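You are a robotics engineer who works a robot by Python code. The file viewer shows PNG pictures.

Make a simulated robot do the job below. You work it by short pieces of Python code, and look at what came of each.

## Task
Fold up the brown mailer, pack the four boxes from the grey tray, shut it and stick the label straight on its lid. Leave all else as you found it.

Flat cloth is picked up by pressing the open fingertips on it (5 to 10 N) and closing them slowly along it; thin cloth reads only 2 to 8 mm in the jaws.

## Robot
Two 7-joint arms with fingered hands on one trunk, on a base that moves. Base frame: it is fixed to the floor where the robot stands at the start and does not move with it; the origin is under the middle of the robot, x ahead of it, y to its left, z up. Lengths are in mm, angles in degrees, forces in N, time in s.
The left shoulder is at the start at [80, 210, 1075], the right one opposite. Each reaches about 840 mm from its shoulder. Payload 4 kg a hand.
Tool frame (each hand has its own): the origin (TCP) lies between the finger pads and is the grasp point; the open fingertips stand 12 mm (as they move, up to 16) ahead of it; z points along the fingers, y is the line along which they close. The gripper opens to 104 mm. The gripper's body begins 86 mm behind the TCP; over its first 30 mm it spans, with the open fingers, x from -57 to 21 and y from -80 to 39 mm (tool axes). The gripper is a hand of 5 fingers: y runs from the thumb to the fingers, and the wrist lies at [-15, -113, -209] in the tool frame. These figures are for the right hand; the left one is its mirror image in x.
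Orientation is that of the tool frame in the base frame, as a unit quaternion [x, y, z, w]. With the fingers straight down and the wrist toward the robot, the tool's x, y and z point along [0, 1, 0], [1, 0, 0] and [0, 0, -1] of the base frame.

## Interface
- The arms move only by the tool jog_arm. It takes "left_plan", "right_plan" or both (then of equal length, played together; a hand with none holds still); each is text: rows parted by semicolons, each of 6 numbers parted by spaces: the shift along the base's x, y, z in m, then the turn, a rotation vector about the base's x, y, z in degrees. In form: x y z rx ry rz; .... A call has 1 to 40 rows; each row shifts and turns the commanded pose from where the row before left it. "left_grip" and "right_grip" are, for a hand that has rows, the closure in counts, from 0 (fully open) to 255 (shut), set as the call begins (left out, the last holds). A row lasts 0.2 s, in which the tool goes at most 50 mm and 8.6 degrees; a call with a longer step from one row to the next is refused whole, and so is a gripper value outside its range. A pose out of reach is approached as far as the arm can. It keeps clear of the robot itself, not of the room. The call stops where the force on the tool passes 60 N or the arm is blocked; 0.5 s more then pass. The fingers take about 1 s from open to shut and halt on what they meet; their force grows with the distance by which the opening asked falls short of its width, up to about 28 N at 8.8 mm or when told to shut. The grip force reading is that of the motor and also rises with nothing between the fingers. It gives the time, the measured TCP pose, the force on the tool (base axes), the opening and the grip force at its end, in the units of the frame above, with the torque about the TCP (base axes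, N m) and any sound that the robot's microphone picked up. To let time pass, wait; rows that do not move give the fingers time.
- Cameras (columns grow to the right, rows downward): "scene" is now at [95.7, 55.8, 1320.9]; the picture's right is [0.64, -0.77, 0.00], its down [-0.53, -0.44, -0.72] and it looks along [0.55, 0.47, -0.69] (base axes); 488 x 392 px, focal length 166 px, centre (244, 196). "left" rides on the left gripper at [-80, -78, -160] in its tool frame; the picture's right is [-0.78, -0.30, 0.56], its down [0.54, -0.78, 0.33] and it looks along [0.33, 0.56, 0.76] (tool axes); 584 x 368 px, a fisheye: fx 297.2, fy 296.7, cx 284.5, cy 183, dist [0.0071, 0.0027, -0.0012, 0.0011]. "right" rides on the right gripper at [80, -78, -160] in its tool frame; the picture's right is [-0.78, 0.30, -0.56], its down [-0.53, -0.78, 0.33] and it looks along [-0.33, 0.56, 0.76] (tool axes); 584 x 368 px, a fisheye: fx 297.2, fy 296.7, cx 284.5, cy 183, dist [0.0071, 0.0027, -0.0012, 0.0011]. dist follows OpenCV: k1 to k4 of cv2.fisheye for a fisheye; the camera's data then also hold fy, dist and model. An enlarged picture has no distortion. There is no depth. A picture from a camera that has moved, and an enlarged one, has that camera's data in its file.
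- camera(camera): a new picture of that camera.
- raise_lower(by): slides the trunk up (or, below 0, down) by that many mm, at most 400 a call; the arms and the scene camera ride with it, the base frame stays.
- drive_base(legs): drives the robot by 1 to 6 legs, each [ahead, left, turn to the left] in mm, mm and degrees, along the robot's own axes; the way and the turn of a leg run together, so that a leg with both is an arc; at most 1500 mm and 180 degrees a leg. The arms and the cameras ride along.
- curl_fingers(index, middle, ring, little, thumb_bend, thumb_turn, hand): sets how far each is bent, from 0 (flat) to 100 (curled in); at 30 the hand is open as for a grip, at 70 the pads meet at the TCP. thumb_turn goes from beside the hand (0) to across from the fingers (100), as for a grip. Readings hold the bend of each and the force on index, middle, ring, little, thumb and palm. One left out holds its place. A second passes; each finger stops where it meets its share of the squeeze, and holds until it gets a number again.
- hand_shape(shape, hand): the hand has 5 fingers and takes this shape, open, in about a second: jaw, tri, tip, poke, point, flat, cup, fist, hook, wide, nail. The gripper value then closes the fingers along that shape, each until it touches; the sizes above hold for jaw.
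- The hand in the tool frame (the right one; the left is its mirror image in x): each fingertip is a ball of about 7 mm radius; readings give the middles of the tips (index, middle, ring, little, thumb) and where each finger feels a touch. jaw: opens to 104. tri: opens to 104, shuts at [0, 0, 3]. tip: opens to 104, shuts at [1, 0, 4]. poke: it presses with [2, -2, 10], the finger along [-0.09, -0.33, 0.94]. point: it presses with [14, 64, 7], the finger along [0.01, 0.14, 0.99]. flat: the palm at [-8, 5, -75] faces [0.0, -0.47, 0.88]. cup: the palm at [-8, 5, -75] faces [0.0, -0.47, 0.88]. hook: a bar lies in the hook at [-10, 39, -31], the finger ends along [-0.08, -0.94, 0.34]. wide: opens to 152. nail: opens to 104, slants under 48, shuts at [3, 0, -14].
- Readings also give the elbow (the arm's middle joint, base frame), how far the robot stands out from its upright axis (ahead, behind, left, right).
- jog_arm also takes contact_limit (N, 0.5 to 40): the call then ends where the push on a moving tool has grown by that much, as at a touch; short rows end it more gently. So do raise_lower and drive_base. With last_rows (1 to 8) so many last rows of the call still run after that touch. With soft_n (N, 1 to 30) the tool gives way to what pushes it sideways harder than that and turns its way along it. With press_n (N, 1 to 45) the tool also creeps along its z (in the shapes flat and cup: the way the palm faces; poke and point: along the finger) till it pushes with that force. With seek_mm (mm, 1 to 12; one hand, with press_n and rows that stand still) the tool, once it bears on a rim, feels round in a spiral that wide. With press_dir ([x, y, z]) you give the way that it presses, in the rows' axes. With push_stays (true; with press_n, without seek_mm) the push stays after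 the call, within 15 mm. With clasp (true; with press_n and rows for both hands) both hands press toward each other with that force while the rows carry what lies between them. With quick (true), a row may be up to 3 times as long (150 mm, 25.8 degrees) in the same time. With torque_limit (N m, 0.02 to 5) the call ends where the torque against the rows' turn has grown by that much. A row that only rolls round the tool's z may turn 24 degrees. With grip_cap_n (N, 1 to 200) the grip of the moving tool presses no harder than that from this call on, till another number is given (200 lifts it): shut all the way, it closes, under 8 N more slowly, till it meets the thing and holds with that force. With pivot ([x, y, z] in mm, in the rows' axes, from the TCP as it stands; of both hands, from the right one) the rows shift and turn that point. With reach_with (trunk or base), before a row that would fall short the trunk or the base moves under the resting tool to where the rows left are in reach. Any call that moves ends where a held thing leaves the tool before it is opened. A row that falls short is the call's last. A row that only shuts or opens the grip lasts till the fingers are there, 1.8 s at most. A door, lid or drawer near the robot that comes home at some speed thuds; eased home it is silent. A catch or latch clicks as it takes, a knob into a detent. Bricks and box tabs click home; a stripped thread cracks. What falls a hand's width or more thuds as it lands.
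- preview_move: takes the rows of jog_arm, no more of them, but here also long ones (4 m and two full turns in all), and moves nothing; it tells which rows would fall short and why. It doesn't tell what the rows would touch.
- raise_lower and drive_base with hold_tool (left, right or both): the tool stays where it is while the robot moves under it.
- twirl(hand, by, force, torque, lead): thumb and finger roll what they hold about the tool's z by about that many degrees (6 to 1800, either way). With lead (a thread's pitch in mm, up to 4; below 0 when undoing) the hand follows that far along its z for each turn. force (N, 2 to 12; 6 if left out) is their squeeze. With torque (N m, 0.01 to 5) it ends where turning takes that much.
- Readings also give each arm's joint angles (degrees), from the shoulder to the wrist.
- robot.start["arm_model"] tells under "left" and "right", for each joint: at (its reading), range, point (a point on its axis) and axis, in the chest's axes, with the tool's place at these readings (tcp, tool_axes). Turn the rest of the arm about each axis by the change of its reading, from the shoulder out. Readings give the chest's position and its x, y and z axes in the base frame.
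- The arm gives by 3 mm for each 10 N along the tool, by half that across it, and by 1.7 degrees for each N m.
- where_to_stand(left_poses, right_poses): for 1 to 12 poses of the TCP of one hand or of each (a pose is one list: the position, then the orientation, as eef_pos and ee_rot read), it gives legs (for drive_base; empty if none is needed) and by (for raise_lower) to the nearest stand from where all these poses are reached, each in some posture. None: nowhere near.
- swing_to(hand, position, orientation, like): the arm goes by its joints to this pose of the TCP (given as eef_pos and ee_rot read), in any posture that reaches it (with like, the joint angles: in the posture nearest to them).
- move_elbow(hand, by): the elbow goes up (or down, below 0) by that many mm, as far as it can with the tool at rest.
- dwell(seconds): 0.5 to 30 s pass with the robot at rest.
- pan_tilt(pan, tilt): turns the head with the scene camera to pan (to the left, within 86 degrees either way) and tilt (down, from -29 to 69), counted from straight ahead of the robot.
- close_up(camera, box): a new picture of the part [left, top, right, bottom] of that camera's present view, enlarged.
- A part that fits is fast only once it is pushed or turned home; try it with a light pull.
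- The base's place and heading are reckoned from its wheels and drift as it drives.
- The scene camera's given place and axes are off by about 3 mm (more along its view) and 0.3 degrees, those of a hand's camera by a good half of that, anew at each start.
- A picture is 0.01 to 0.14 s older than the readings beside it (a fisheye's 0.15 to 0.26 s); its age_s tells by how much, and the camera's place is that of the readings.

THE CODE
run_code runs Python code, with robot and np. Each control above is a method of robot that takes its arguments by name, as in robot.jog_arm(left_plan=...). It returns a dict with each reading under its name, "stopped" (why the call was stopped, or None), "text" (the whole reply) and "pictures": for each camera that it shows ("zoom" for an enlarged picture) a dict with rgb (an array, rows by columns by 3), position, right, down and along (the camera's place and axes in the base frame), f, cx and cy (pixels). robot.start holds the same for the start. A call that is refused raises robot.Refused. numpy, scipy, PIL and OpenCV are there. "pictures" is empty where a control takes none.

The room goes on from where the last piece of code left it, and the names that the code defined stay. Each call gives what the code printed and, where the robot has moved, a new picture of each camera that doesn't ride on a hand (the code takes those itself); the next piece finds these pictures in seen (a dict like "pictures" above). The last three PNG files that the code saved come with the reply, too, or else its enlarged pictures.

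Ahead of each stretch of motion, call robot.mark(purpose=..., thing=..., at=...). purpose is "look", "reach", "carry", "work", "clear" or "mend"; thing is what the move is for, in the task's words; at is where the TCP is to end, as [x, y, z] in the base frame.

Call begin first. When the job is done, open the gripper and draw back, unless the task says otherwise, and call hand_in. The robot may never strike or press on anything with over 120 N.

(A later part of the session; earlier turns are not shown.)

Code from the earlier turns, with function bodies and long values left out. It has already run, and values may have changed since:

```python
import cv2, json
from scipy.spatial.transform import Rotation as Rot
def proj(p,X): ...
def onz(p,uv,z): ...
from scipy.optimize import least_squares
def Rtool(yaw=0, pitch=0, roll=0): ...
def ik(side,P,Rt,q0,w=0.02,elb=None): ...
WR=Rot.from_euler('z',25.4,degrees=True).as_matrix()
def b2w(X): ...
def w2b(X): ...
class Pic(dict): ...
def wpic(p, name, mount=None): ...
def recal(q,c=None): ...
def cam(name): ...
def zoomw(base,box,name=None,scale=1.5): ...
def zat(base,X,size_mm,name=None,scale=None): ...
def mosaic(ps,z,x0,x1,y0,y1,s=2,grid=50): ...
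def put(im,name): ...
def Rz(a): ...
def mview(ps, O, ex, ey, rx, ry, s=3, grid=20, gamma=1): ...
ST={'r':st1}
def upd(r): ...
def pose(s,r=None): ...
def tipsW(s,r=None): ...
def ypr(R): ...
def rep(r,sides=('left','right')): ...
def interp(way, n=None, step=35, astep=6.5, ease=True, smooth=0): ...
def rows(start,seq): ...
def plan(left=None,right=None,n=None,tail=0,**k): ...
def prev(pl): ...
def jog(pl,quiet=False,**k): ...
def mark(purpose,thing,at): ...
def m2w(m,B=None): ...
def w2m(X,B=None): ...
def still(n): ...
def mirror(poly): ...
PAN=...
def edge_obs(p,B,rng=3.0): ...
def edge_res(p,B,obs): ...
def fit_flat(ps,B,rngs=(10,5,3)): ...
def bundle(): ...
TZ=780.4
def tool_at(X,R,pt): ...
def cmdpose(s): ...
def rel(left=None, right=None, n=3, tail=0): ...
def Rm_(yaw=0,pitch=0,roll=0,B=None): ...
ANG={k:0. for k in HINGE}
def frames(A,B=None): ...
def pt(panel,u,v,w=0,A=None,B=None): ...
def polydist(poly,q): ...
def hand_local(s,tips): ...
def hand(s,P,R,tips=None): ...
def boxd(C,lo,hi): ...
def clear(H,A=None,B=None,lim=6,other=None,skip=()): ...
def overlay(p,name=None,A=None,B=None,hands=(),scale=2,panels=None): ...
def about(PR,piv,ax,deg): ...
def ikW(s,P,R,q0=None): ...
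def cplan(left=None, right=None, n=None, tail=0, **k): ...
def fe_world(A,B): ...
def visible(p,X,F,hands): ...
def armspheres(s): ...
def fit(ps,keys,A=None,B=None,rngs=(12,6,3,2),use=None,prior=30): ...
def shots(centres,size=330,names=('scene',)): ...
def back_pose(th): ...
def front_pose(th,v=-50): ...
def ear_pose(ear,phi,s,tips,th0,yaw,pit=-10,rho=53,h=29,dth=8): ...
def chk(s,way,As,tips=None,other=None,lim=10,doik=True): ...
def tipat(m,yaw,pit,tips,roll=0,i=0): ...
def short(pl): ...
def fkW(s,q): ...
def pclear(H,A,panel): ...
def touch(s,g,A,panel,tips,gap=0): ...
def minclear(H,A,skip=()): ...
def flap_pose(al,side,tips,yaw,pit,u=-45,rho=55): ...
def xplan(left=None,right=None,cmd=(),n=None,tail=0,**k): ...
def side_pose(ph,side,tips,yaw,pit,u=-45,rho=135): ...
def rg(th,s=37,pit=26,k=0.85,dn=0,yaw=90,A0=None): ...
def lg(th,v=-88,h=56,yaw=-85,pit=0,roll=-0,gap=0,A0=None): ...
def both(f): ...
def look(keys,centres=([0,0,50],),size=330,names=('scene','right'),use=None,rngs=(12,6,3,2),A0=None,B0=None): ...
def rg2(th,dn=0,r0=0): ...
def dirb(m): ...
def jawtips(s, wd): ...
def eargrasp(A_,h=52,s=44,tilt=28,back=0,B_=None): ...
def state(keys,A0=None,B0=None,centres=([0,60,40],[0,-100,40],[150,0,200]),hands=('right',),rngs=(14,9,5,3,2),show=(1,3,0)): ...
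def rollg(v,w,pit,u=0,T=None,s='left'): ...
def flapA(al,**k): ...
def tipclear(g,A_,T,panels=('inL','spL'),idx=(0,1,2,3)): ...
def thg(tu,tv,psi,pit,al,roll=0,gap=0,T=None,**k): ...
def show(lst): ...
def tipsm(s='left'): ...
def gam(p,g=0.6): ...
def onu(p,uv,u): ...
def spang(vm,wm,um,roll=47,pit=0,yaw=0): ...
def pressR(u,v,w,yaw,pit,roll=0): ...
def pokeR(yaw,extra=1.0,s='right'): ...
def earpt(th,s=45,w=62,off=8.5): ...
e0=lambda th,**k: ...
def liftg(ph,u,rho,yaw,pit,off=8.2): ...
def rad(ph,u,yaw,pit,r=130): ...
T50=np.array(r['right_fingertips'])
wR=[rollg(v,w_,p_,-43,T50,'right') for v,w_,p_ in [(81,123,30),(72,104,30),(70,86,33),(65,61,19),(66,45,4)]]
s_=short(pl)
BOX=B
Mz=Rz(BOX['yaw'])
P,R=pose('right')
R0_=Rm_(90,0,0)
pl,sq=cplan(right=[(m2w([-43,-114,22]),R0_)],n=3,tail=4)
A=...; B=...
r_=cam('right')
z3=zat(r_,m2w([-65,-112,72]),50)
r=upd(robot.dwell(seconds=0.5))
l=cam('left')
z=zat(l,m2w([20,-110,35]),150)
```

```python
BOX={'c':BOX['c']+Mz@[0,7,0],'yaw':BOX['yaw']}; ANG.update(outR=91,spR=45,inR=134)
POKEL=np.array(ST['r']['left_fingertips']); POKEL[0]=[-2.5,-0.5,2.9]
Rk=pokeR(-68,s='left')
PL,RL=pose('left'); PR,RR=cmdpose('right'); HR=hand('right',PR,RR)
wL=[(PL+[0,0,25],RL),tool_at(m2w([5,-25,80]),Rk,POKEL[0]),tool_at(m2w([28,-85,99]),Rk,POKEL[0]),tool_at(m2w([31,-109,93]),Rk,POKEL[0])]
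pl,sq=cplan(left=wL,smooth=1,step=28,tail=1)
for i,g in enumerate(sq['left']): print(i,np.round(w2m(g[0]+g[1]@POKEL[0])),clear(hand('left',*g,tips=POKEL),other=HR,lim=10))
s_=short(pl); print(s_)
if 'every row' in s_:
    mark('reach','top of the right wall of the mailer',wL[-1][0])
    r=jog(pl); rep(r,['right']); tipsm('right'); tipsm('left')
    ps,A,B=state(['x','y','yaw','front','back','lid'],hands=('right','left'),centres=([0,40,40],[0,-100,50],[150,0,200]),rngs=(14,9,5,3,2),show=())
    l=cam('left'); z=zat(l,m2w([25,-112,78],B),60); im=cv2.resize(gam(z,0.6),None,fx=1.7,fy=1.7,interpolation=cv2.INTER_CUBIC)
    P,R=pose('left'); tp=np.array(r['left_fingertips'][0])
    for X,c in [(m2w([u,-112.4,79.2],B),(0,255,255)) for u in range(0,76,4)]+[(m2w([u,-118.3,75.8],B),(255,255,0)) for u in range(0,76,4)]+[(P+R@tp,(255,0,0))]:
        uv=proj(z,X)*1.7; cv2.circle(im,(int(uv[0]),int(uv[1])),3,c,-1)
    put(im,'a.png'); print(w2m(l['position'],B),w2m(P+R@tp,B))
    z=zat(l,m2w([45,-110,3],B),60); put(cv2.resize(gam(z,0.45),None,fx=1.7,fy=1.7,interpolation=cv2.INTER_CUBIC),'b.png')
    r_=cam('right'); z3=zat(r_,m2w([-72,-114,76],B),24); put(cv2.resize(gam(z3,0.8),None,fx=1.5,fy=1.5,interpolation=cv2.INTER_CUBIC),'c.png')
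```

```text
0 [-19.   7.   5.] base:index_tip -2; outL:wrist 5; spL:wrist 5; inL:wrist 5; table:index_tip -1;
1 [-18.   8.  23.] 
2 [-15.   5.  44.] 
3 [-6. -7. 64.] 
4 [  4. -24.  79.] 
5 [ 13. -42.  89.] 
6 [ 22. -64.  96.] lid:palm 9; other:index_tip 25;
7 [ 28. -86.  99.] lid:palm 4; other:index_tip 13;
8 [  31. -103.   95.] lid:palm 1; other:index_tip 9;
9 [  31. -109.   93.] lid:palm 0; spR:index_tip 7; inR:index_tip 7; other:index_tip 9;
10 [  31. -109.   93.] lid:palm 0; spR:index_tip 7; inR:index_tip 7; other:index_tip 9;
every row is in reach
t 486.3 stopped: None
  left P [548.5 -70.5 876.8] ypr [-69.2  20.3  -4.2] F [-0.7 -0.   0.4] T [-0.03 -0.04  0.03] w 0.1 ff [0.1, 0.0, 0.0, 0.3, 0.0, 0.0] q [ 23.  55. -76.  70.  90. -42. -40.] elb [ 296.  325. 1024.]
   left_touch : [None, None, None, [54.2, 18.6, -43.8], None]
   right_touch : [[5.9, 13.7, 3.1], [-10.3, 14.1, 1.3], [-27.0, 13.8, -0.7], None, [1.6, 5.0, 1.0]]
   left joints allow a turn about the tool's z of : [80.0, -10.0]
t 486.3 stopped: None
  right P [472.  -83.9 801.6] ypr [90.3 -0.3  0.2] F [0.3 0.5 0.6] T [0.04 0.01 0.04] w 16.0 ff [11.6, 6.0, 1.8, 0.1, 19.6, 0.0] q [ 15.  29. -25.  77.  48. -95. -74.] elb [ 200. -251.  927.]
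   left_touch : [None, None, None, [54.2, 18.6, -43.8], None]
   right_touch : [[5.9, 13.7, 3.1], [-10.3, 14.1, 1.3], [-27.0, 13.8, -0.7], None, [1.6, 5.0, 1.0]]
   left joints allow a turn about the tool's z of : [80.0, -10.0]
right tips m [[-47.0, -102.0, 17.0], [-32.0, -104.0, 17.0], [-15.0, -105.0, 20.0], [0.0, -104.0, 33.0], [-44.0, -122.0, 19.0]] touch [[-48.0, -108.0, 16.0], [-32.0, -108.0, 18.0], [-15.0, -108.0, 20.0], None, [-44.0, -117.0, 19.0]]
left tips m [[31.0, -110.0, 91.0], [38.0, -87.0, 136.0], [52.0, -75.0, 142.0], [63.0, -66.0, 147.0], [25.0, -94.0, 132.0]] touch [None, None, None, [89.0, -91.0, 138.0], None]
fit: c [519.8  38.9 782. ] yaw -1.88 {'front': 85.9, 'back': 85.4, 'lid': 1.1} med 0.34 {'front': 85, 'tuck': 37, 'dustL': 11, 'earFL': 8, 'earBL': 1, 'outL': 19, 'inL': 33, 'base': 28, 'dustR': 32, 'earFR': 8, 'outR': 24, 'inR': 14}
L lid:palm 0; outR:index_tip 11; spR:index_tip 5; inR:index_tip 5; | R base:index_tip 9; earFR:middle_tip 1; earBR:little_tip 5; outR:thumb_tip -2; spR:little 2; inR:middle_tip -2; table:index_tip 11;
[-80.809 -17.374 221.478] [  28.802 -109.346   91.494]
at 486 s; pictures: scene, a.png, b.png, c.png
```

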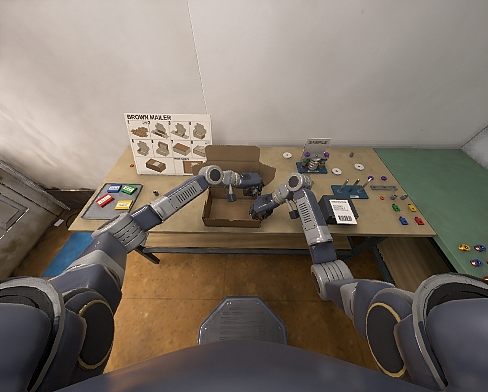

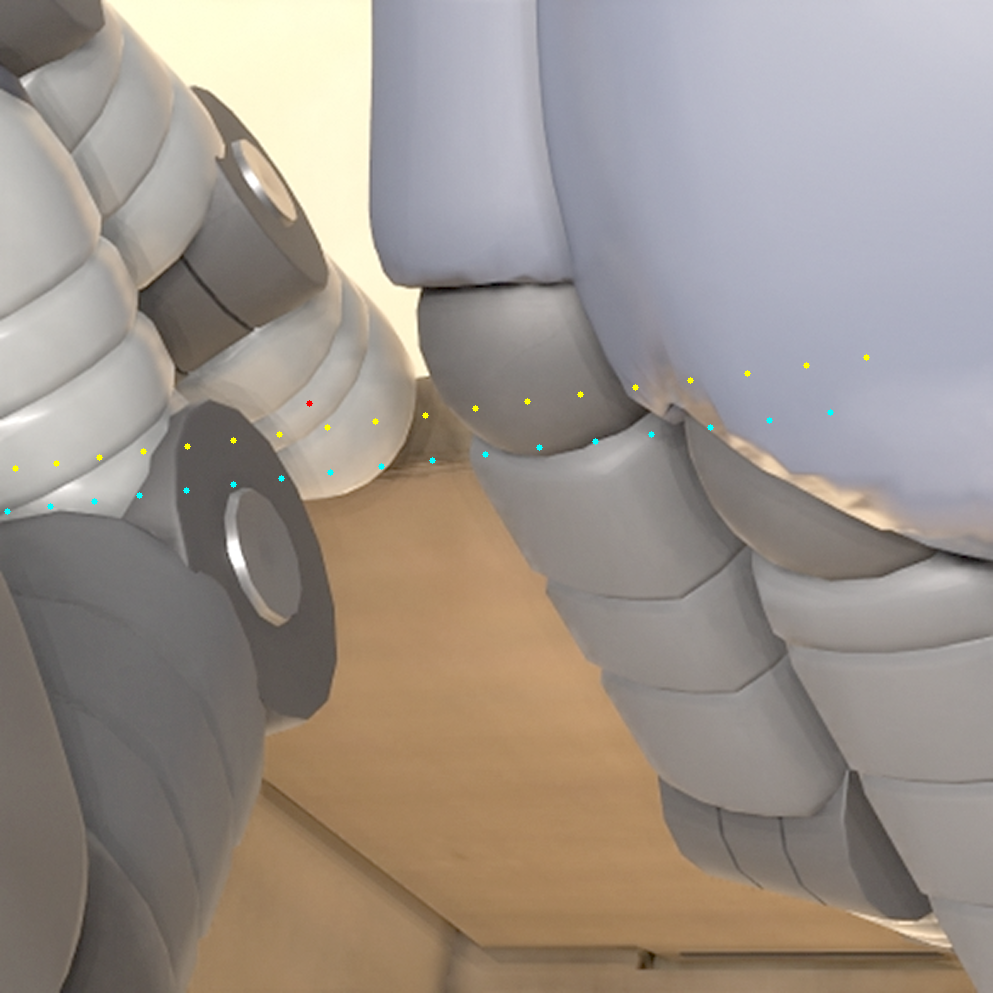

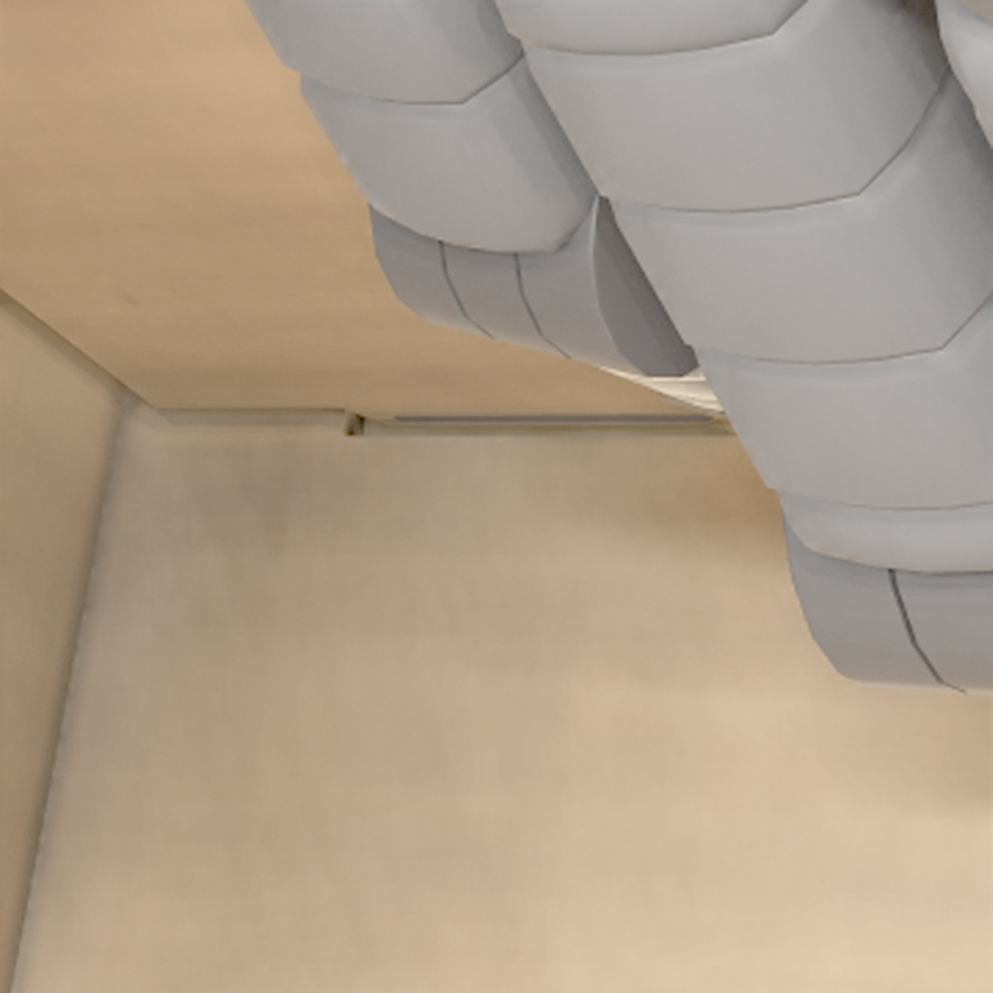

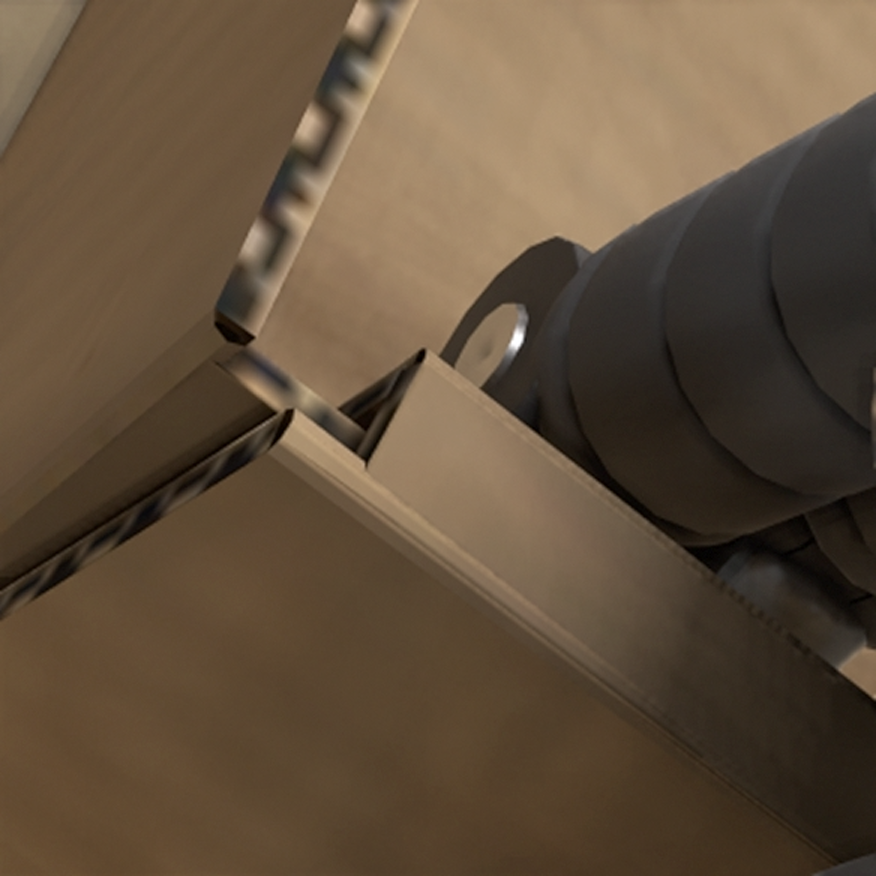

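```python
BOX=B; ANG.update(A); Mz=Rz(BOX['yaw'])
Pc,Rc=cmdpose('left')
mark('work','top of the right wall of the mailer',Pc+[0,0,-10])
pl,sq=cplan(left=[(Pc+Mz@[1.5,-3.6,-3],Rc),(Pc+Mz@[1.5,-3.6,-8],Rc),(Pc+Mz@[1.5,-2.0,-33],Rc)],n=10,ease=False,tail=1)
r=jog(pl,contact_limit=34); rep(r,['right']); tipsm('left'); print(r['left_fingertips'][0])
l=cam('left'); z=zat(l,m2w([25,-112,78]),60); put(cv2.resize(gam(z,0.6),None,fx=1.5,fy=1.5,interpolation=cv2.INTER_CUBIC),'a.png')
z=zat(l,m2w([45,-110,3]),60); put(cv2.resize(gam(z,0.45),None,fx=1.7,fy=1.7,interpolation=cv2.INTER_CUBIC),'b.png')
```

```text
t 489.0 stopped: stopped in row 11 (left hand): the force on the tool changed by as much as was asked; the commanded pose now lies on the row's line, as far along as the tool got
  left P [550.9 -73.5 867. ] ypr [-68.9  22.3  -4.1] F [ 0.6 -0.1  4.3] T [-0.04 -0.   -0.01] w 0.1 ff [4.1, 0.0, 0.0, 0.0, 0.1, 0.1] q [ 22.  53. -75.  68.  92. -40. -45.] elb [ 291.  319. 1013.]
   left_touch : [[-0.5, 0.0, 9.0], None, None, None, None]
   right_touch : [[5.7, 14.8, 2.9], [-9.5, 13.2, 2.0], [-26.0, 12.1, -0.6], None, [0.8, 4.3, 0.8]]
   left joints allow a turn about the tool's z of : [80.0, -10.0]
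   heard : click, click
   stopped in row 11 (left hand) : the force on the tool changed by as much as was asked; the commanded pose now lies on the row's line, as far along as the tool got
t 489.0 stopped: stopped in row 11 (left hand): the force on the tool changed by as much as was asked; the commanded pose now lies on the row's line, as far along as the tool got
  right P [472.6 -82.  803.2] ypr [90.3 -0.2  0.2] F [-0.5  0.7  2.5] T [0.04 0.05 0.01] w 14.9 ff [11.8, 7.3, 2.1, 0.1, 20.3, 0.1] q [ 15.  29. -25.  76.  48. -95. -74.] elb [ 207. -249.  925.]
   left_touch : [[-0.5, 0.0, 9.0], None, None, None, None]
   right_touch : [[5.7, 14.8, 2.9], [-9.5, 13.2, 2.0], [-26.0, 12.1, -0.6], None, [0.8, 4.3, 0.8]]
   left joints allow a turn about the tool's z of : [80.0, -10.0]
   heard : click, click
   stopped in row 11 (left hand) : the force on the tool changed by as much as was asked; the commanded pose now lies on the row's line, as far along as the tool got
left tips m [[34.0, -115.0, 83.0], [37.0, -88.0, 126.0], [50.0, -75.0, 131.0], [60.0, -66.0, 136.0], [24.0, -96.0, 121.0]] touch [[35.0, -115.0, 77.0], None, None, None, None]
[-1.8, 1.6, 3.4]
at 489 s; pictures: scene, a.png, b.png
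```

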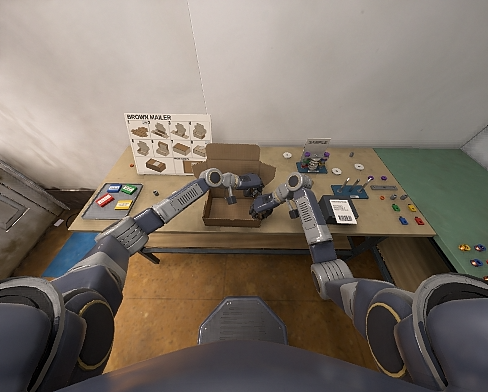

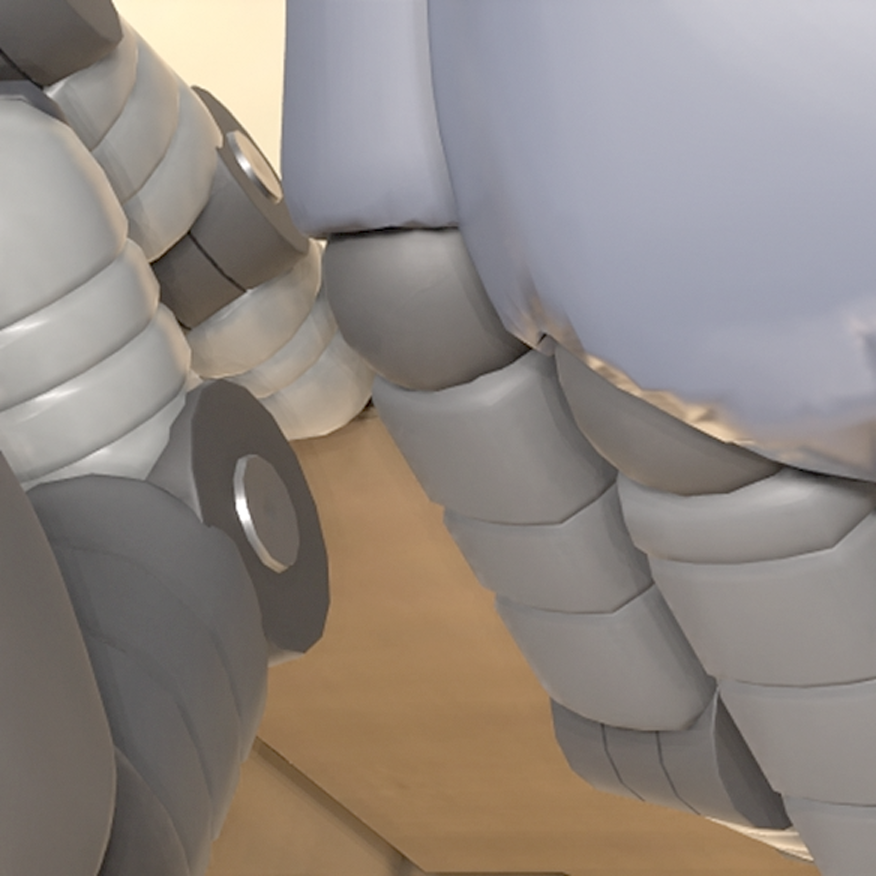

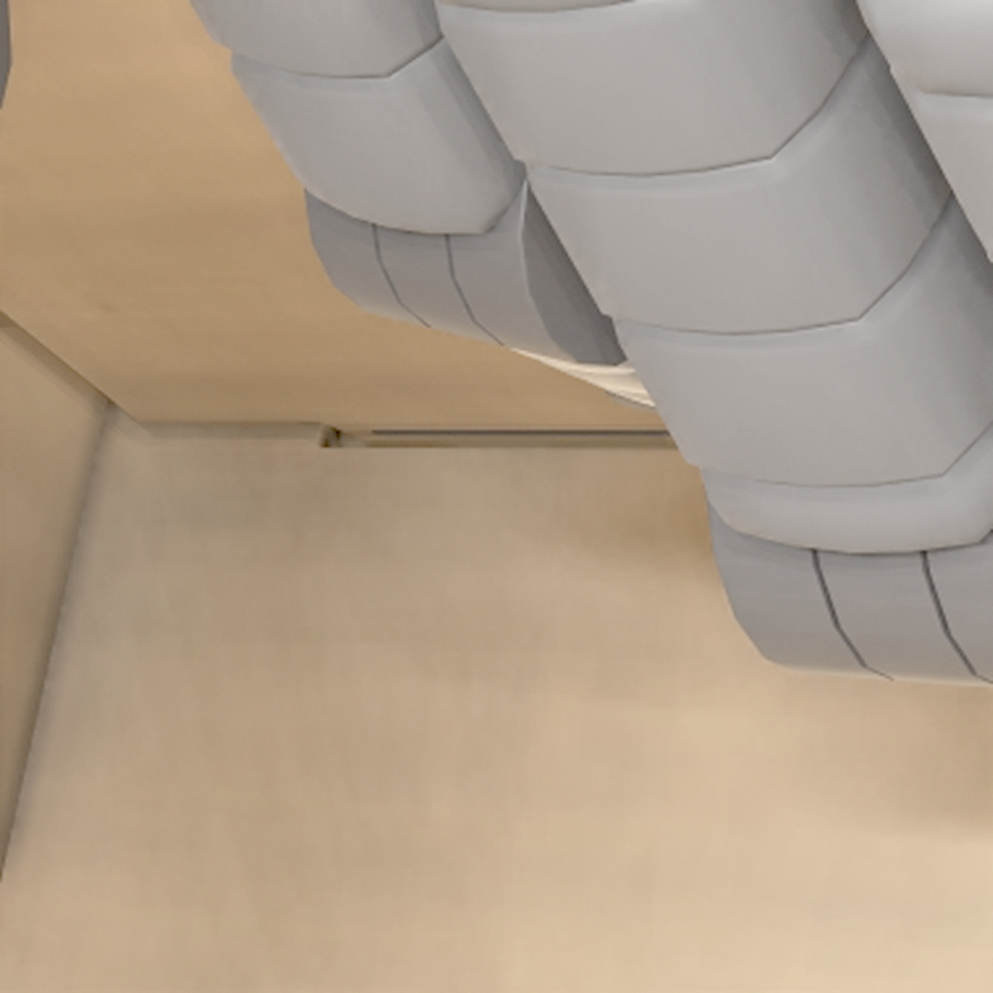

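```python
ANG.update(spR=86,inR=93,outR=91)
s=cam('scene'); zT=zat(s,[570,630,800],400,'a.png')
zC=zat(s,[800,350,930],480,'b.png')
print(zT['f'],zT['position'])
print([ (k,globals()[k]['name'],round(globals()[k]['f']),np.round(globals()[k]['position']).tolist()) for k in ['z1','z2','z3','zr','zs','zl','zA','zB','zC','zh','zt','zt2','zh2','zc1','zc2','zb','zd','zrw','z4'] if 'name' in globals()[k]])
```

```text
944.1 [ 108.59    -1.863 1428.816]
[('z1', 'right', 1914, [462.0, -157.0, 995.0]), ('z2', 'scene', 2659, [108.0, -2.0, 1430.0]), ('z3', 'right', 2179, [393.0, -159.0, 963.0]), ('zl', 'left', 549, [225.0, 328.0, 788.0]), ('zC', 'scene', 825, [109.0, -2.0, 1429.0]), ('zd', 'scene', 1330, [107.0, -2.0, 1428.0]), ('zrw', 'right', 1039, [220.0, -216.0, 1159.0]), ('z4', 'scene', 2659, [110.0, -2.0, 1431.0])]
at 489 s; pictures: a.png, b.png
```

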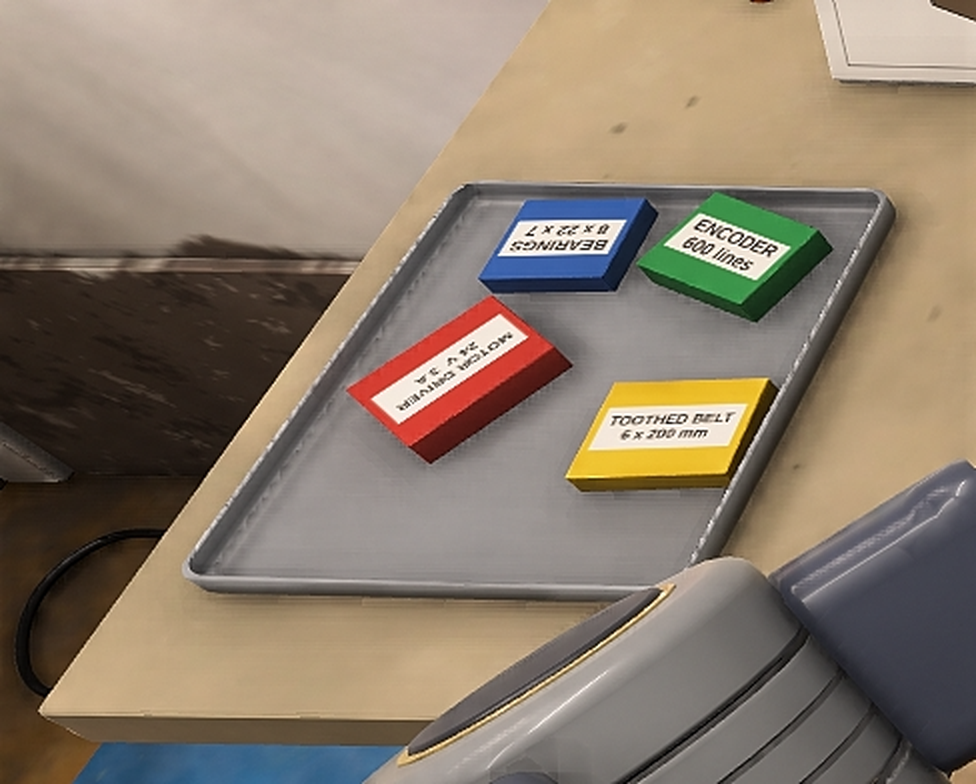

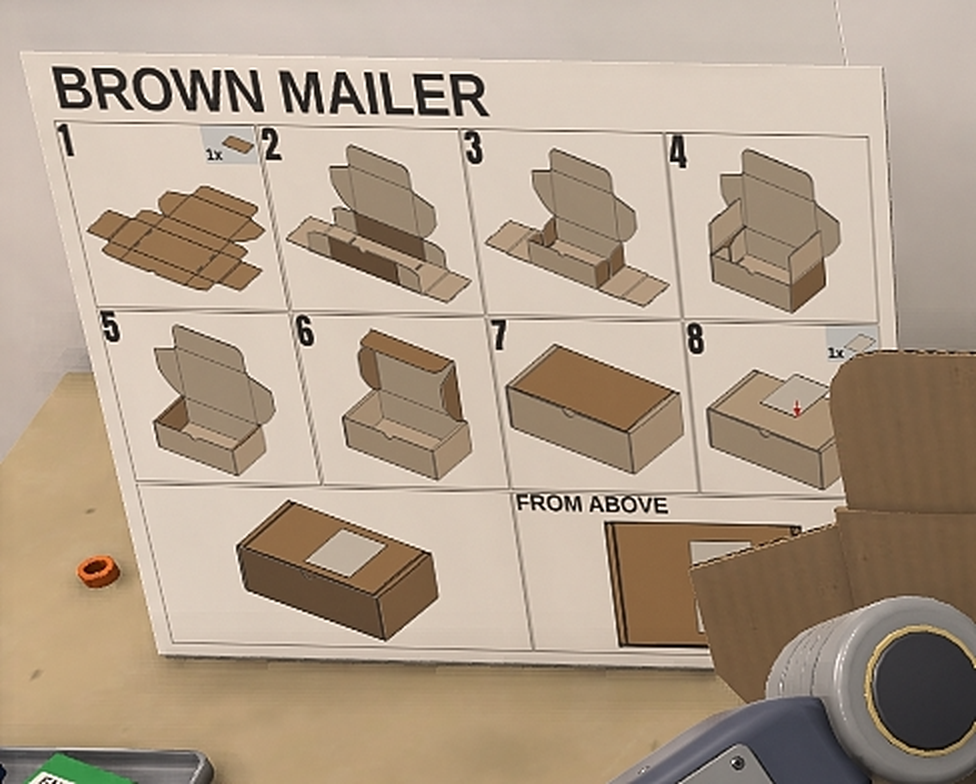

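```python
zTf=783.0
obs={'blue':([(527,199),(645,198),(603,277),(480,278)],[None,(657,209),(616,291),(493,293)]),
'green':([(718,193),(816,229),(741,301),(640,264)],[None,(832,247),(755,321),(655,283)]),
'red':([(493,296),(552,345),(412,446),(347,389)],[None,(572,365),(430,463),None]),
'yellow':([(612,381),(768,377),(727,474),(566,477)],[None,(781,391),None,(580,492)])}
def cub(x):
    cx,cy,yw,a,b,h=x; R_=Rz(yw); c=np.array([[a/2,b/2],[a/2,-b/2],[-a/2,-b/2],[-a/2,b/2]])
    T=np.c_[c,np.full(4,h)]@R_.T+[cx,cy,zTf]; Bm=T.copy(); Bm[:,2]=zTf; return T,Bm
ITEM={}
for k,(tp,bt) in obs.items():
    X=np.array([onz(zT,np.array(p)/2,zTf+20) for p in tp]); c=X.mean(0); e=X[0]-X[3]
    def f(x):
        T,Bm=cub(x); rr=[(proj(zT,T)*2-np.array(tp)).ravel()]+[proj(zT,Bm[i])*2-np.array(p) for i,p in enumerate(bt) if p]
        return np.concatenate(rr)
    so=least_squares(f,[c[0],c[1],np.degrees(np.arctan2(e[1],e[0])),np.linalg.norm(e),np.linalg.norm(X[0]-X[1]),20]); ITEM[k]=so.x; print(k,np.round(so.x,1),np.round(np.abs(so.fun).max(),1))
print('tray rim',[np.round(onz(zT,np.array(p)/2,795)) for p in [(460,182),(897,191),(700,590),(182,580)]])
print('table corner',onz(zT,np.array([38,712])/2,TZ))
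def drawcub(p,name,items,sc=2):
    im=cv2.resize(p['rgb'],None,fx=sc,fy=sc,interpolation=cv2.INTER_CUBIC)
    for x in items:
        T,Bm=cub(x)
        for a,b in [(T[i],T[(i+1)%4]) for i in range(4)]+[(Bm[i],Bm[(i+1)%4]) for i in range(4)]+list(zip(T,Bm)):
            uv=proj(p,np.linspace(a,b,5))*sc; cv2.polylines(im,[np.round((uv-.5)*16).astype(np.int32)],False,(0,255,255),1,cv2.LINE_AA,4)
    put(im,name)
z=zat(s,[630,630,800],200); drawcub(z,'a.png',ITEM.values()); z=zat(s,[550,615,800],220); drawcub(z,'b.png',ITEM.values())
```

```text
blue [658.2 645.8   2.   46.3  52.3   9.4] 1.6
green [649.9 568.  -21.9  44.7  56.6  12.7] 1.0
red [583.5 655.2 -34.6  60.5  48.4  12.7] 2.2
yellow [555.3 554.2   2.5  47.6  63.2  10.1] 2.2
tray rim [array([689., 706., 795.]), array([683., 507., 795.]), array([477., 507., 795.]), array([483., 707., 795.])]
table corner [434.413 743.613 780.4  ]
at 489 s; pictures: a.png, b.png
```

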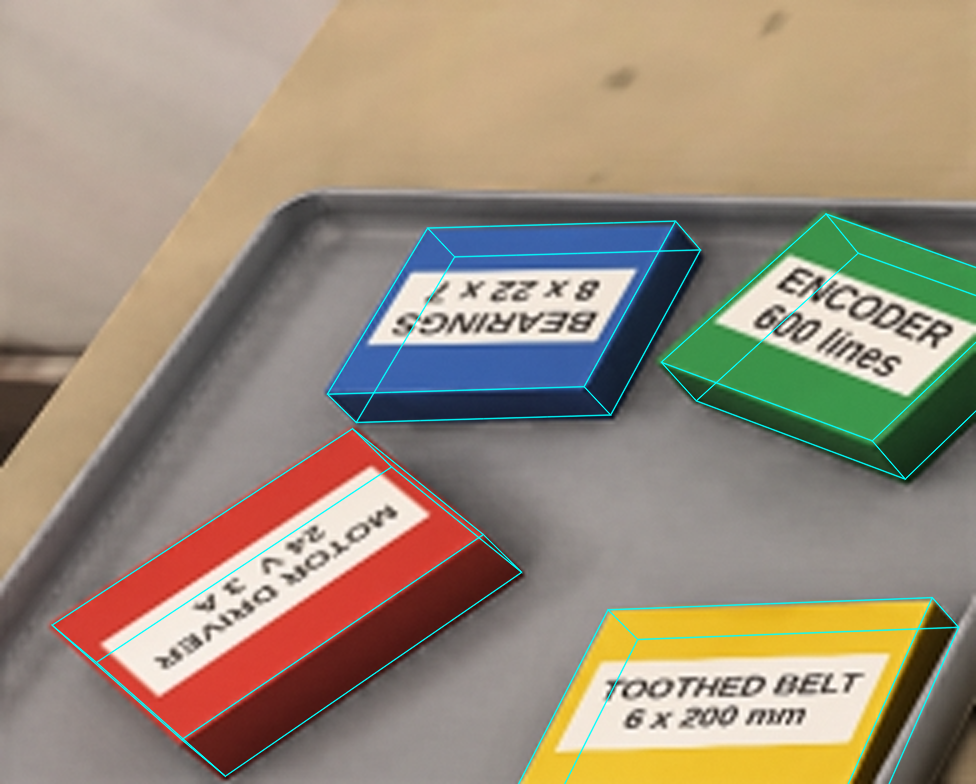

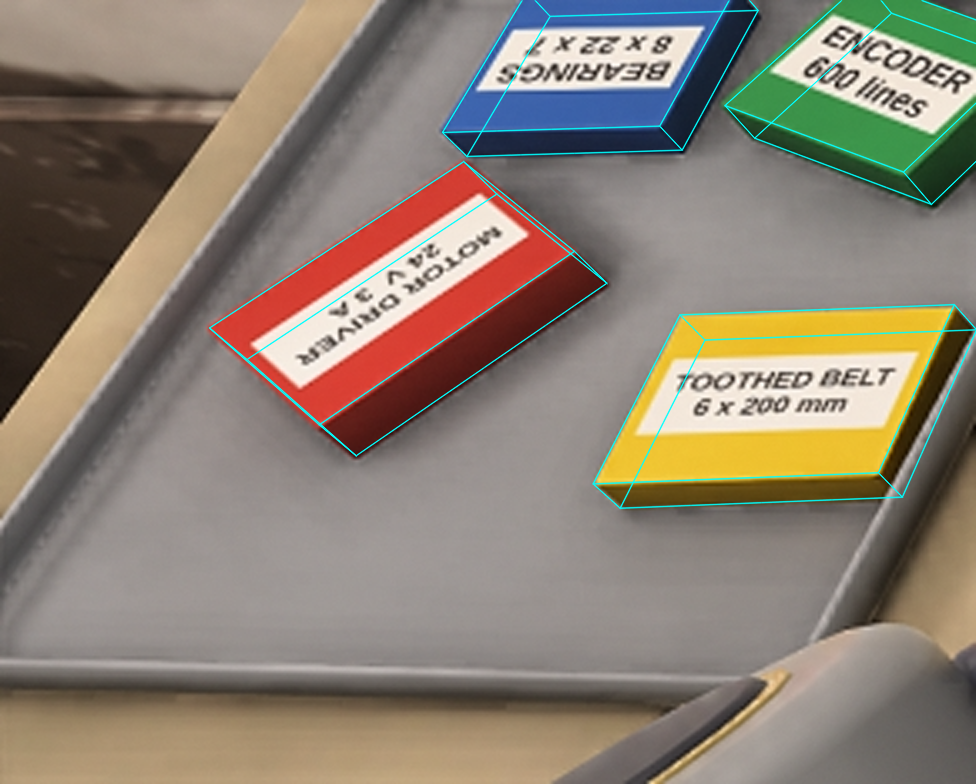

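```python
GY={'yellow':(2.5,47.6),'red':(55.4,48.4),'green':(68.1,56.6),'blue':(92.0,52.3)}
def gpose(k,dz=0,roll=0): 
    x=ITEM[k]; return (np.array([x[0],x[1],zTf+13+dz]),Rtool(GY[k][0],0,roll))
r=ST['r']; C0=b2w(r['chest position']); print(C0, r['trunk travel left (down, up)'], r['robot x, y, heading'], r['stands out'])
def ikS(s,P,R,dx=0,dy=0,dz=0,dth=0,q0=None):
    Rc=Rz(dth); C=C0+[dx,dy,dz]; best=None
    for q00 in ([q0] if q0 is not None else ([60,40,-40,60,60,-70,-20],[30,50,-70,50,100,-60,-60],[40,20,0,60,0,-70,30])):
        q,e,er,el=ik(s,Rc.T@(P-C),Rc.T@R,q00)
        if best is None or e+er<best[1]+best[2]-0.01: best=(q,e,er)
    return best
for dx,dy,dz,dth in [(0,0,-150,0),(0,150,-120,0),(40,150,-120,0),(50,200,-80,0),(60,250,0,0),(60,200,-120,0),(80,250,-60,0)]:
    out=[]
    for k in GY:
        q,e,er=ikS('left',*gpose(k),dx,dy,dz,dth); out.append('%s q4=%d q6=%d e=%.0f'%(k,q[3],q[5],e))
    for v in (-42,42):
        q,e,er=ikS('left',m2w([5,v,15]),Rm_(0,0,0),dx,dy,dz,dth); out.append('put q4=%d q6=%d e=%.0f'%(q[3],q[5],e))
    print((dx,dy,dz,dth),out)
qq=lambda g: [float(v) for v in w2b(g[0])]+[float(v) for v in Rot.from_matrix(WR@g[1]).as_quat()]
print(robot.where_to_stand(left_poses=[qq(gpose(k)) for k in GY]+[qq((m2w([5,v,15]),Rm_(0,0,0))) for v in (-42,42)])['text'])
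```

```text
[   1.637    0.883 1195.7  ] [-572.0, 268.0] [51.6, 257.3, 25.4] [611.0, 270.0, 395.0, 308.0]
(0, 0, -150, 0) ['yellow q4=56 q6=-73 e=0', 'red q4=34 q6=-66 e=0', 'green q4=24 q6=-71 e=0', 'blue q4=2 q6=-58 e=242', 'put q4=92 q6=-89 e=0', 'put q4=100 q6=-86 e=0']
(0, 150, -120, 0) ['yellow q4=83 q6=-75 e=0', 'red q4=65 q6=-82 e=0', 'green q4=48 q6=-88 e=0', 'blue q4=5 q6=-78 e=0', 'put q4=65 q6=-88 e=0', 'put q4=81 q6=-89 e=0']
(40, 150, -120, 0) ['yellow q4=91 q6=-80 e=0', 'red q4=76 q6=-86 e=0', 'green q4=62 q6=-94 e=0', 'blue q4=35 q6=-92 e=0', 'put q4=73 q6=-93 e=0', 'put q4=89 q6=-95 e=0']
(50, 200, -80, 0) ['yellow q4=97 q6=-80 e=0', 'red q4=82 q6=-86 e=0', 'green q4=66 q6=-94 e=0', 'blue q4=43 q6=-94 e=0', 'put q4=61 q6=-87 e=0', 'put q4=80 q6=-91 e=0']
(60, 250, 0, 0) ['yellow q4=95 q6=-69 e=0', 'red q4=81 q6=-78 e=0', 'green q4=62 q6=-87 e=0', 'blue q4=41 q6=-89 e=0', 'put q4=38 q6=-73 e=0', 'put q4=63 q6=-80 e=0']
(60, 200, -120, 0) ['yellow q4=101 q6=-84 e=0', 'red q4=87 q6=-93 e=0', 'green q4=71 q6=-101 e=0', 'blue q4=49 q6=-101 e=0', 'put q4=65 q6=-93 e=0', 'put q4=84 q6=-96 e=0']
(80, 250, -60, 0) ['yellow q4=106 q6=-81 e=0', 'red q4=92 q6=-89 e=0', 'green q4=74 q6=-97 e=0', 'blue q4=56 q6=-99 e=0', 'put q4=50 q6=-84 e=0', 'put q4=72 q6=-91 e=0']
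legs: [[150.0, 150.0, 0.0]]
by: 0.0
at 489 s; pictures: scene
```

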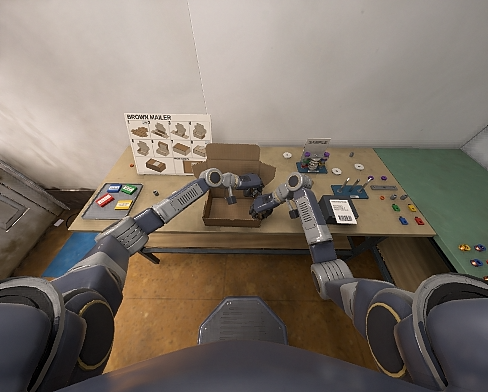

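```python
print(PAN['dustL'],PAN['tuck'],PAN['lid'],PAN['back'])
a=np.array(PAN['dustL'],float); E=np.vstack([np.linspace(a[i],a[(i+1)%len(a)],60) for i in range(len(a))])
B00={'c':np.array([0,0,0.]),'yaw':0}
for back in (86,90):
  for th in (60,70,76):
    out=[]
    for lam in (85,80,75,70,65,60,50,40,30):
        A_={**ANG,'back':back,'lid':180-back-lam,'dustL':th}
        R_,t_=frames(A_,B00)['dustL']; X=np.c_[E,np.zeros(len(E))]@R_.T+t_
        ins=(X[:,2]<76)&(X[:,0]<73.5)
        if ins.any():
            i=np.where(ins)[0]; j=i[X[i,1].argmax()]; tv=X[min(j+1,len(X)-1)]-X[j-1]
            out.append('%d: d=%.0f v=%.1f u=%.0f w=%.0f sl=%.1f'%(lam,E[j,1]-107,X[j,1]+0.8,X[j,0],X[j,2],tv[2]/(tv[1]+1e-9)))
    print(back,th,' | '.join(out))
s=cam('scene'); z=zat(s,m2w([85,140,150]),200); overlay(z,'a.png',panels=('dustL','lid','back','tuck'))
```

```text
[(152.5, 107), (154, 117), (159, 128), (168, 140), (181, 151.5), (198, 162.5), (216, 172), (270, 172), (294, 107)] [(299.5, -102.5), (349, -102.5), (363, -96.5), (369, -82.5), (369, 82.5), (363, 96.5), (349, 102.5), (299.5, 102.5)] [(150.5, -107), (299.5, -107), (299.5, 107), (150.5, 107)] [(76, -114.7), (150.5, -114.7), (150.5, 114.7), (76, 114.7)]
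86 60 80: d=12 v=113.6 u=70 w=76 sl=0.6 | 75: d=16 v=115.9 u=66 w=76 sl=0.4 | 70: d=23 v=119.1 u=59 w=76 sl=0.8 | 65: d=29 v=122.2 u=53 w=76 sl=0.6 | 60: d=36 v=125.8 u=44 w=76 sl=1.1 | 50: d=51 v=133.1 u=22 w=76 sl=1.3 | 40: d=65 v=140.3 u=-5 w=72 sl=1.1 | 30: d=65 v=140.3 u=-4 w=58 sl=0.4
86 70 80: d=12 v=112.0 u=69 w=76 sl=0.8 | 75: d=18 v=113.8 u=63 w=76 sl=0.6 | 70: d=24 v=116.0 u=56 w=76 sl=1.1 | 65: d=32 v=118.7 u=47 w=76 sl=0.8 | 60: d=38 v=121.0 u=38 w=76 sl=1.5 | 50: d=55 v=126.5 u=12 w=76 sl=1.7 | 40: d=65 v=130.0 u=-8 w=69 sl=1.5 | 30: d=65 v=130.0 u=-6 w=53 sl=0.4
86 76 80: d=12 v=110.8 u=69 w=76 sl=1.2 | 75: d=19 v=112.3 u=62 w=76 sl=0.8 | 70: d=25 v=113.8 u=55 w=76 sl=1.5 | 65: d=33 v=115.8 u=45 w=76 sl=2.5 | 60: d=40 v=117.4 u=35 w=76 sl=2.0 | 50: d=56 v=121.4 u=8 w=76 sl=3.4 | 40: d=65 v=123.5 u=-10 w=67 sl=2.0 | 30: d=65 v=123.5 u=-7 w=52 sl=0.4
90 60 85: d=4 v=109.8 u=72 w=76 sl=0.1 | 80: d=11 v=113.4 u=66 w=76 sl=0.6 | 75: d=15 v=115.4 u=62 w=76 sl=0.4 | 70: d=22 v=118.9 u=55 w=76 sl=0.8 | 65: d=28 v=121.9 u=48 w=76 sl=0.6 | 60: d=36 v=125.6 u=39 w=76 sl=1.1 | 50: d=50 v=132.9 u=17 w=76 sl=1.3 | 40: d=65 v=140.3 u=-10 w=73 sl=1.1 | 30: d=65 v=140.3 u=-9 w=58 sl=0.4
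90 70 85: d=4 v=109.3 u=72 w=76 sl=0.2 | 80: d=12 v=111.8 u=64 w=76 sl=0.8 | 75: d=17 v=113.6 u=59 w=76 sl=0.6 | 70: d=24 v=115.9 u=52 w=76 sl=1.1 | 65: d=31 v=118.5 u=42 w=76 sl=0.8 | 60: d=38 v=120.8 u=33 w=76 sl=1.5 | 50: d=54 v=126.4 u=7 w=76 sl=1.7 | 40: d=65 v=130.0 u=-13 w=69 sl=1.5 | 30: d=65 v=130.0 u=-11 w=54 sl=0.4
90 76 85: d=5 v=108.9 u=71 w=76 sl=0.3 | 80: d=12 v=110.7 u=64 w=76 sl=1.2 | 75: d=17 v=112.0 u=58 w=76 sl=0.8 | 70: d=24 v=113.7 u=50 w=76 sl=1.5 | 65: d=33 v=115.7 u=40 w=76 sl=1.1 | 60: d=39 v=117.3 u=31 w=76 sl=2.0 | 50: d=56 v=121.3 u=3 w=76 sl=3.4 | 40: d=65 v=123.5 u=-15 w=67 sl=2.0 | 30: d=65 v=123.5 u=-12 w=52 sl=0.4
at 489 s; pictures: a.png
```

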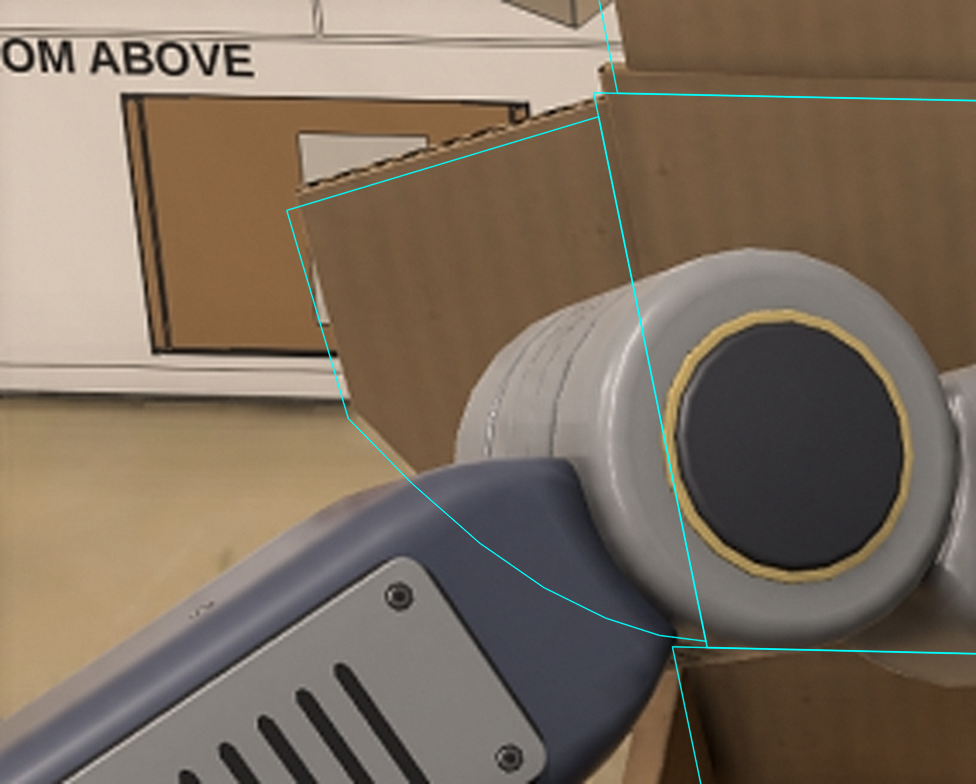

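```python
PL,RL=pose('left'); PR,RR=pose('right')
DRV=np.array([50.,235,0])
gLh=(np.array([555,554,885.])-DRV,Rtool(2.5,0,0))
gRr=(np.array([425,-430,965.]),Rtool(70,10,0))
wL=[(PL+[0,0,30],RL),(np.array([520,30,925.]),Rtool(-52,16,-2)),(np.array([505,200,920.]),Rtool(-15,4,0)),gLh]
wR=[(PR+[0,0,45],RR),(PR+[0,-6,100],RR),(PR+[-15,-110,150],Rtool(84,3,0)),gRr]
n=16
sL=interp([cmdpose('left')]+wL,n=n,smooth=1); c0=cmdpose('right'); sR=[c0]*3+interp([c0]+wR,n=n-3,smooth=1)
pl={'left_plan':rows(cmdpose('left'),sL),'right_plan':rows(c0,sR)}
T34=jawtips('right',36)
for i,(g,h) in enumerate(zip(sL,sR)):
    H2=hand('right',*h,tips=T34); print(i,np.round(g[0]),clear(hand('left',*g,tips=POKEL),other=H2,lim=10),'|',np.round(h[0]),clear(H2,lim=8))
print(short(pl))
```

```text
0 [550. -73. 872.] lid:palm -1; earBR:index_tip 7; outR:index_tip 6; spR:index_tip 5; inR:index_tip 5; other:index_tip 10; | [472. -84. 803.] base:middle_tip 6; earFR:index_tip 7; spR:little 4; inR:index_tip 3; table:middle_tip 8;
1 [551. -73. 891.] lid:palm -0; other:index_tip 11; | [472. -84. 803.] base:middle_tip 6; earFR:index_tip 7; spR:little 4; inR:index_tip 3; table:middle_tip 8;
2 [549. -67. 906.] lid:palm 5; other:index_tip 15; | [472. -84. 803.] base:middle_tip 6; earFR:index_tip 7; spR:little 4; inR:index_tip 3; table:middle_tip 8;
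3 [537. -32. 918.] other:index_tip 28; | [472. -83. 811.] earFR:index_tip 8; inR:index_tip 4;
4 [523.  13. 924.]  | [473. -82. 837.] inR:index_tip 4;
5 [518.  47. 925.]  | [473. -84. 880.] 
6 [514.  78. 925.]  | [472. -95. 914.] 
7 [510. 107. 924.]  | [ 466. -133.  938.] 
8 [507. 136. 923.]  | [ 459. -182.  952.] 
9 [506. 166. 922.]  | [ 453. -224.  956.] 
10 [505. 198. 920.]  | [ 447. -266.  960.] 
11 [505. 232. 915.]  | [ 441. -309.  962.] 
12 [505. 267. 904.]  | [ 435. -353.  964.] 
13 [505. 296. 894.]  | [ 430. -395.  965.] 
14 [505. 313. 887.]  | [ 426. -421.  965.] 
15 [505. 319. 885.]  | [ 425. -430.  965.] 
every row is in reach
at 489 s; pictures: scene
```

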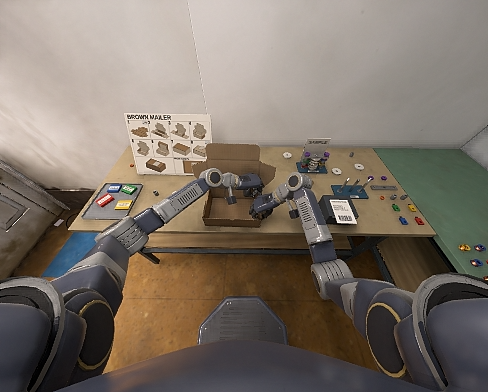

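```python
wR=[(PR+[0,4,45],RR),(PR+[0,2,105],RR),(PR+[-15,-110,155],Rtool(84,3,0)),gRr]
sR=[c0]*3+interp([c0]+wR,n=n-3,smooth=1)
pl={'left_plan':rows(cmdpose('left'),sL),'right_plan':rows(c0,sR)}
mark('clear','brown mailer',gRr[0])
r=jog(pl,right_grip=138)
ps,A,B=state(['x','y','yaw','front','back','lid'],hands=('right',),centres=([0,60,40],[0,-70,40],[150,0,200]),rngs=(14,9,5,3,2),show=())
BOX=B; ANG.update(A); Mz=Rz(BOX['yaw'])
s=cam('scene'); z=zat(s,m2w([0,0,40]),330); put(cv2.resize(gam(z,0.7),None,fx=2,fy=2,interpolation=cv2.INTER_CUBIC),'a.png')
r_=cam('right'); z=zat(r_,m2w([0,110,30]),200); put(cv2.resize(gam(z,0.5),None,fx=1.6,fy=1.6,interpolation=cv2.INTER_CUBIC),'b.png')
z=zat(s,m2w([0,-105,20]),170); put(cv2.resize(gam(z,0.55),None,fx=2,fy=2,interpolation=cv2.INTER_CUBIC),'c.png')
```

```text
Traceback (most recent call last):
  File "code191", line 5, in <module>
    r=jog(pl,right_grip=138)
  File "code15", line 53, in jog
    r=upd(robot.jog_arm(**pl,**k))
          ~~~~~~~~~~~~~^^^^^^^^^^
Refused: row 9 steps farther than a row can; nothing moved
at 489 s; pictures: scene
```

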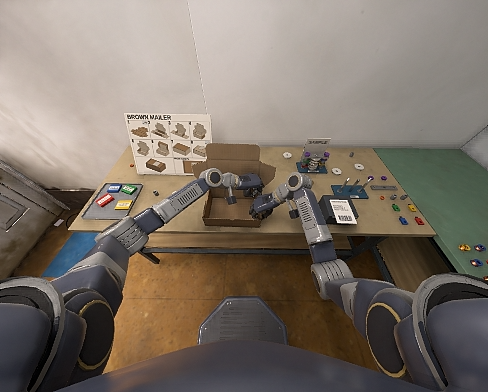

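```python
n=18
sL=interp([cmdpose('left')]+wL,n=n,smooth=1); sR=[c0]*3+interp([c0]+wR,n=n-3,smooth=1)
pl={'left_plan':rows(cmdpose('left'),sL),'right_plan':rows(c0,sR)}
r=jog(pl,right_grip=138)
ps,A,B=state(['x','y','yaw','front','back','lid'],hands=('right',),centres=([0,60,40],[0,-70,40],[150,0,200]),rngs=(14,9,5,3,2),show=())
BOX=B; ANG.update(A); Mz=Rz(BOX['yaw'])
s=cam('scene'); z=zat(s,m2w([0,0,40]),330); put(cv2.resize(gam(z,0.7),None,fx=2,fy=2,interpolation=cv2.INTER_CUBIC),'a.png')
r_=cam('right'); z=zat(r_,m2w([0,110,30]),200); put(cv2.resize(gam(z,0.5),None,fx=1.6,fy=1.6,interpolation=cv2.INTER_CUBIC),'b.png')
z=zat(s,m2w([0,-105,20]),170); put(cv2.resize(gam(z,0.55),None,fx=2,fy=2,interpolation=cv2.INTER_CUBIC),'c.png')
```

```text
t 493.7 stopped: None
  left P [505.7 318.  888.5] ypr [1.8 0.4 0.2] F [-0.2  0.5  0.1] T [ 0.02 -0.05  0.02] w 0.1 ff [0.1, 0.0, 0.1, 0.0, 0.0, 0.0] q [ 75.  57. -86. 102.  42. -66.  27.] elb [ 125.  460. 1032.]
  right P [ 426.8 -429.4  964.5] ypr [69.2  9.9 -1.4] F [-0.4  0.1 -0.2] T [-0.02  0.01  0.  ] w 48.0 ff [0.0, 0.0, 0.0, 0.0, 0.1, 0.0] q [  77.   62.  -54.   68.   98. -104.  -80.] elb [ 120. -464. 1050.]
   left joints allow a turn about the tool's z of : [180.0, -150.0]
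   right joints allow a turn about the tool's z of : [240.0, -90.0]
fit: c [521.   39.2 782. ] yaw -2.16 {'front': 86.4, 'back': 84.9, 'lid': -0.4} med 0.43 {'front': 69, 'tuck': 43, 'dustL': 25, 'earFL': 6, 'earBL': 8, 'outL': 23, 'inL': 34, 'base': 30, 'dustR': 42, 'earFR': 11, 'earBR': 12, 'outR': 28, 'inR': 19}
L  | R
at 494 s; pictures: scene, a.png, b.png, c.png
```

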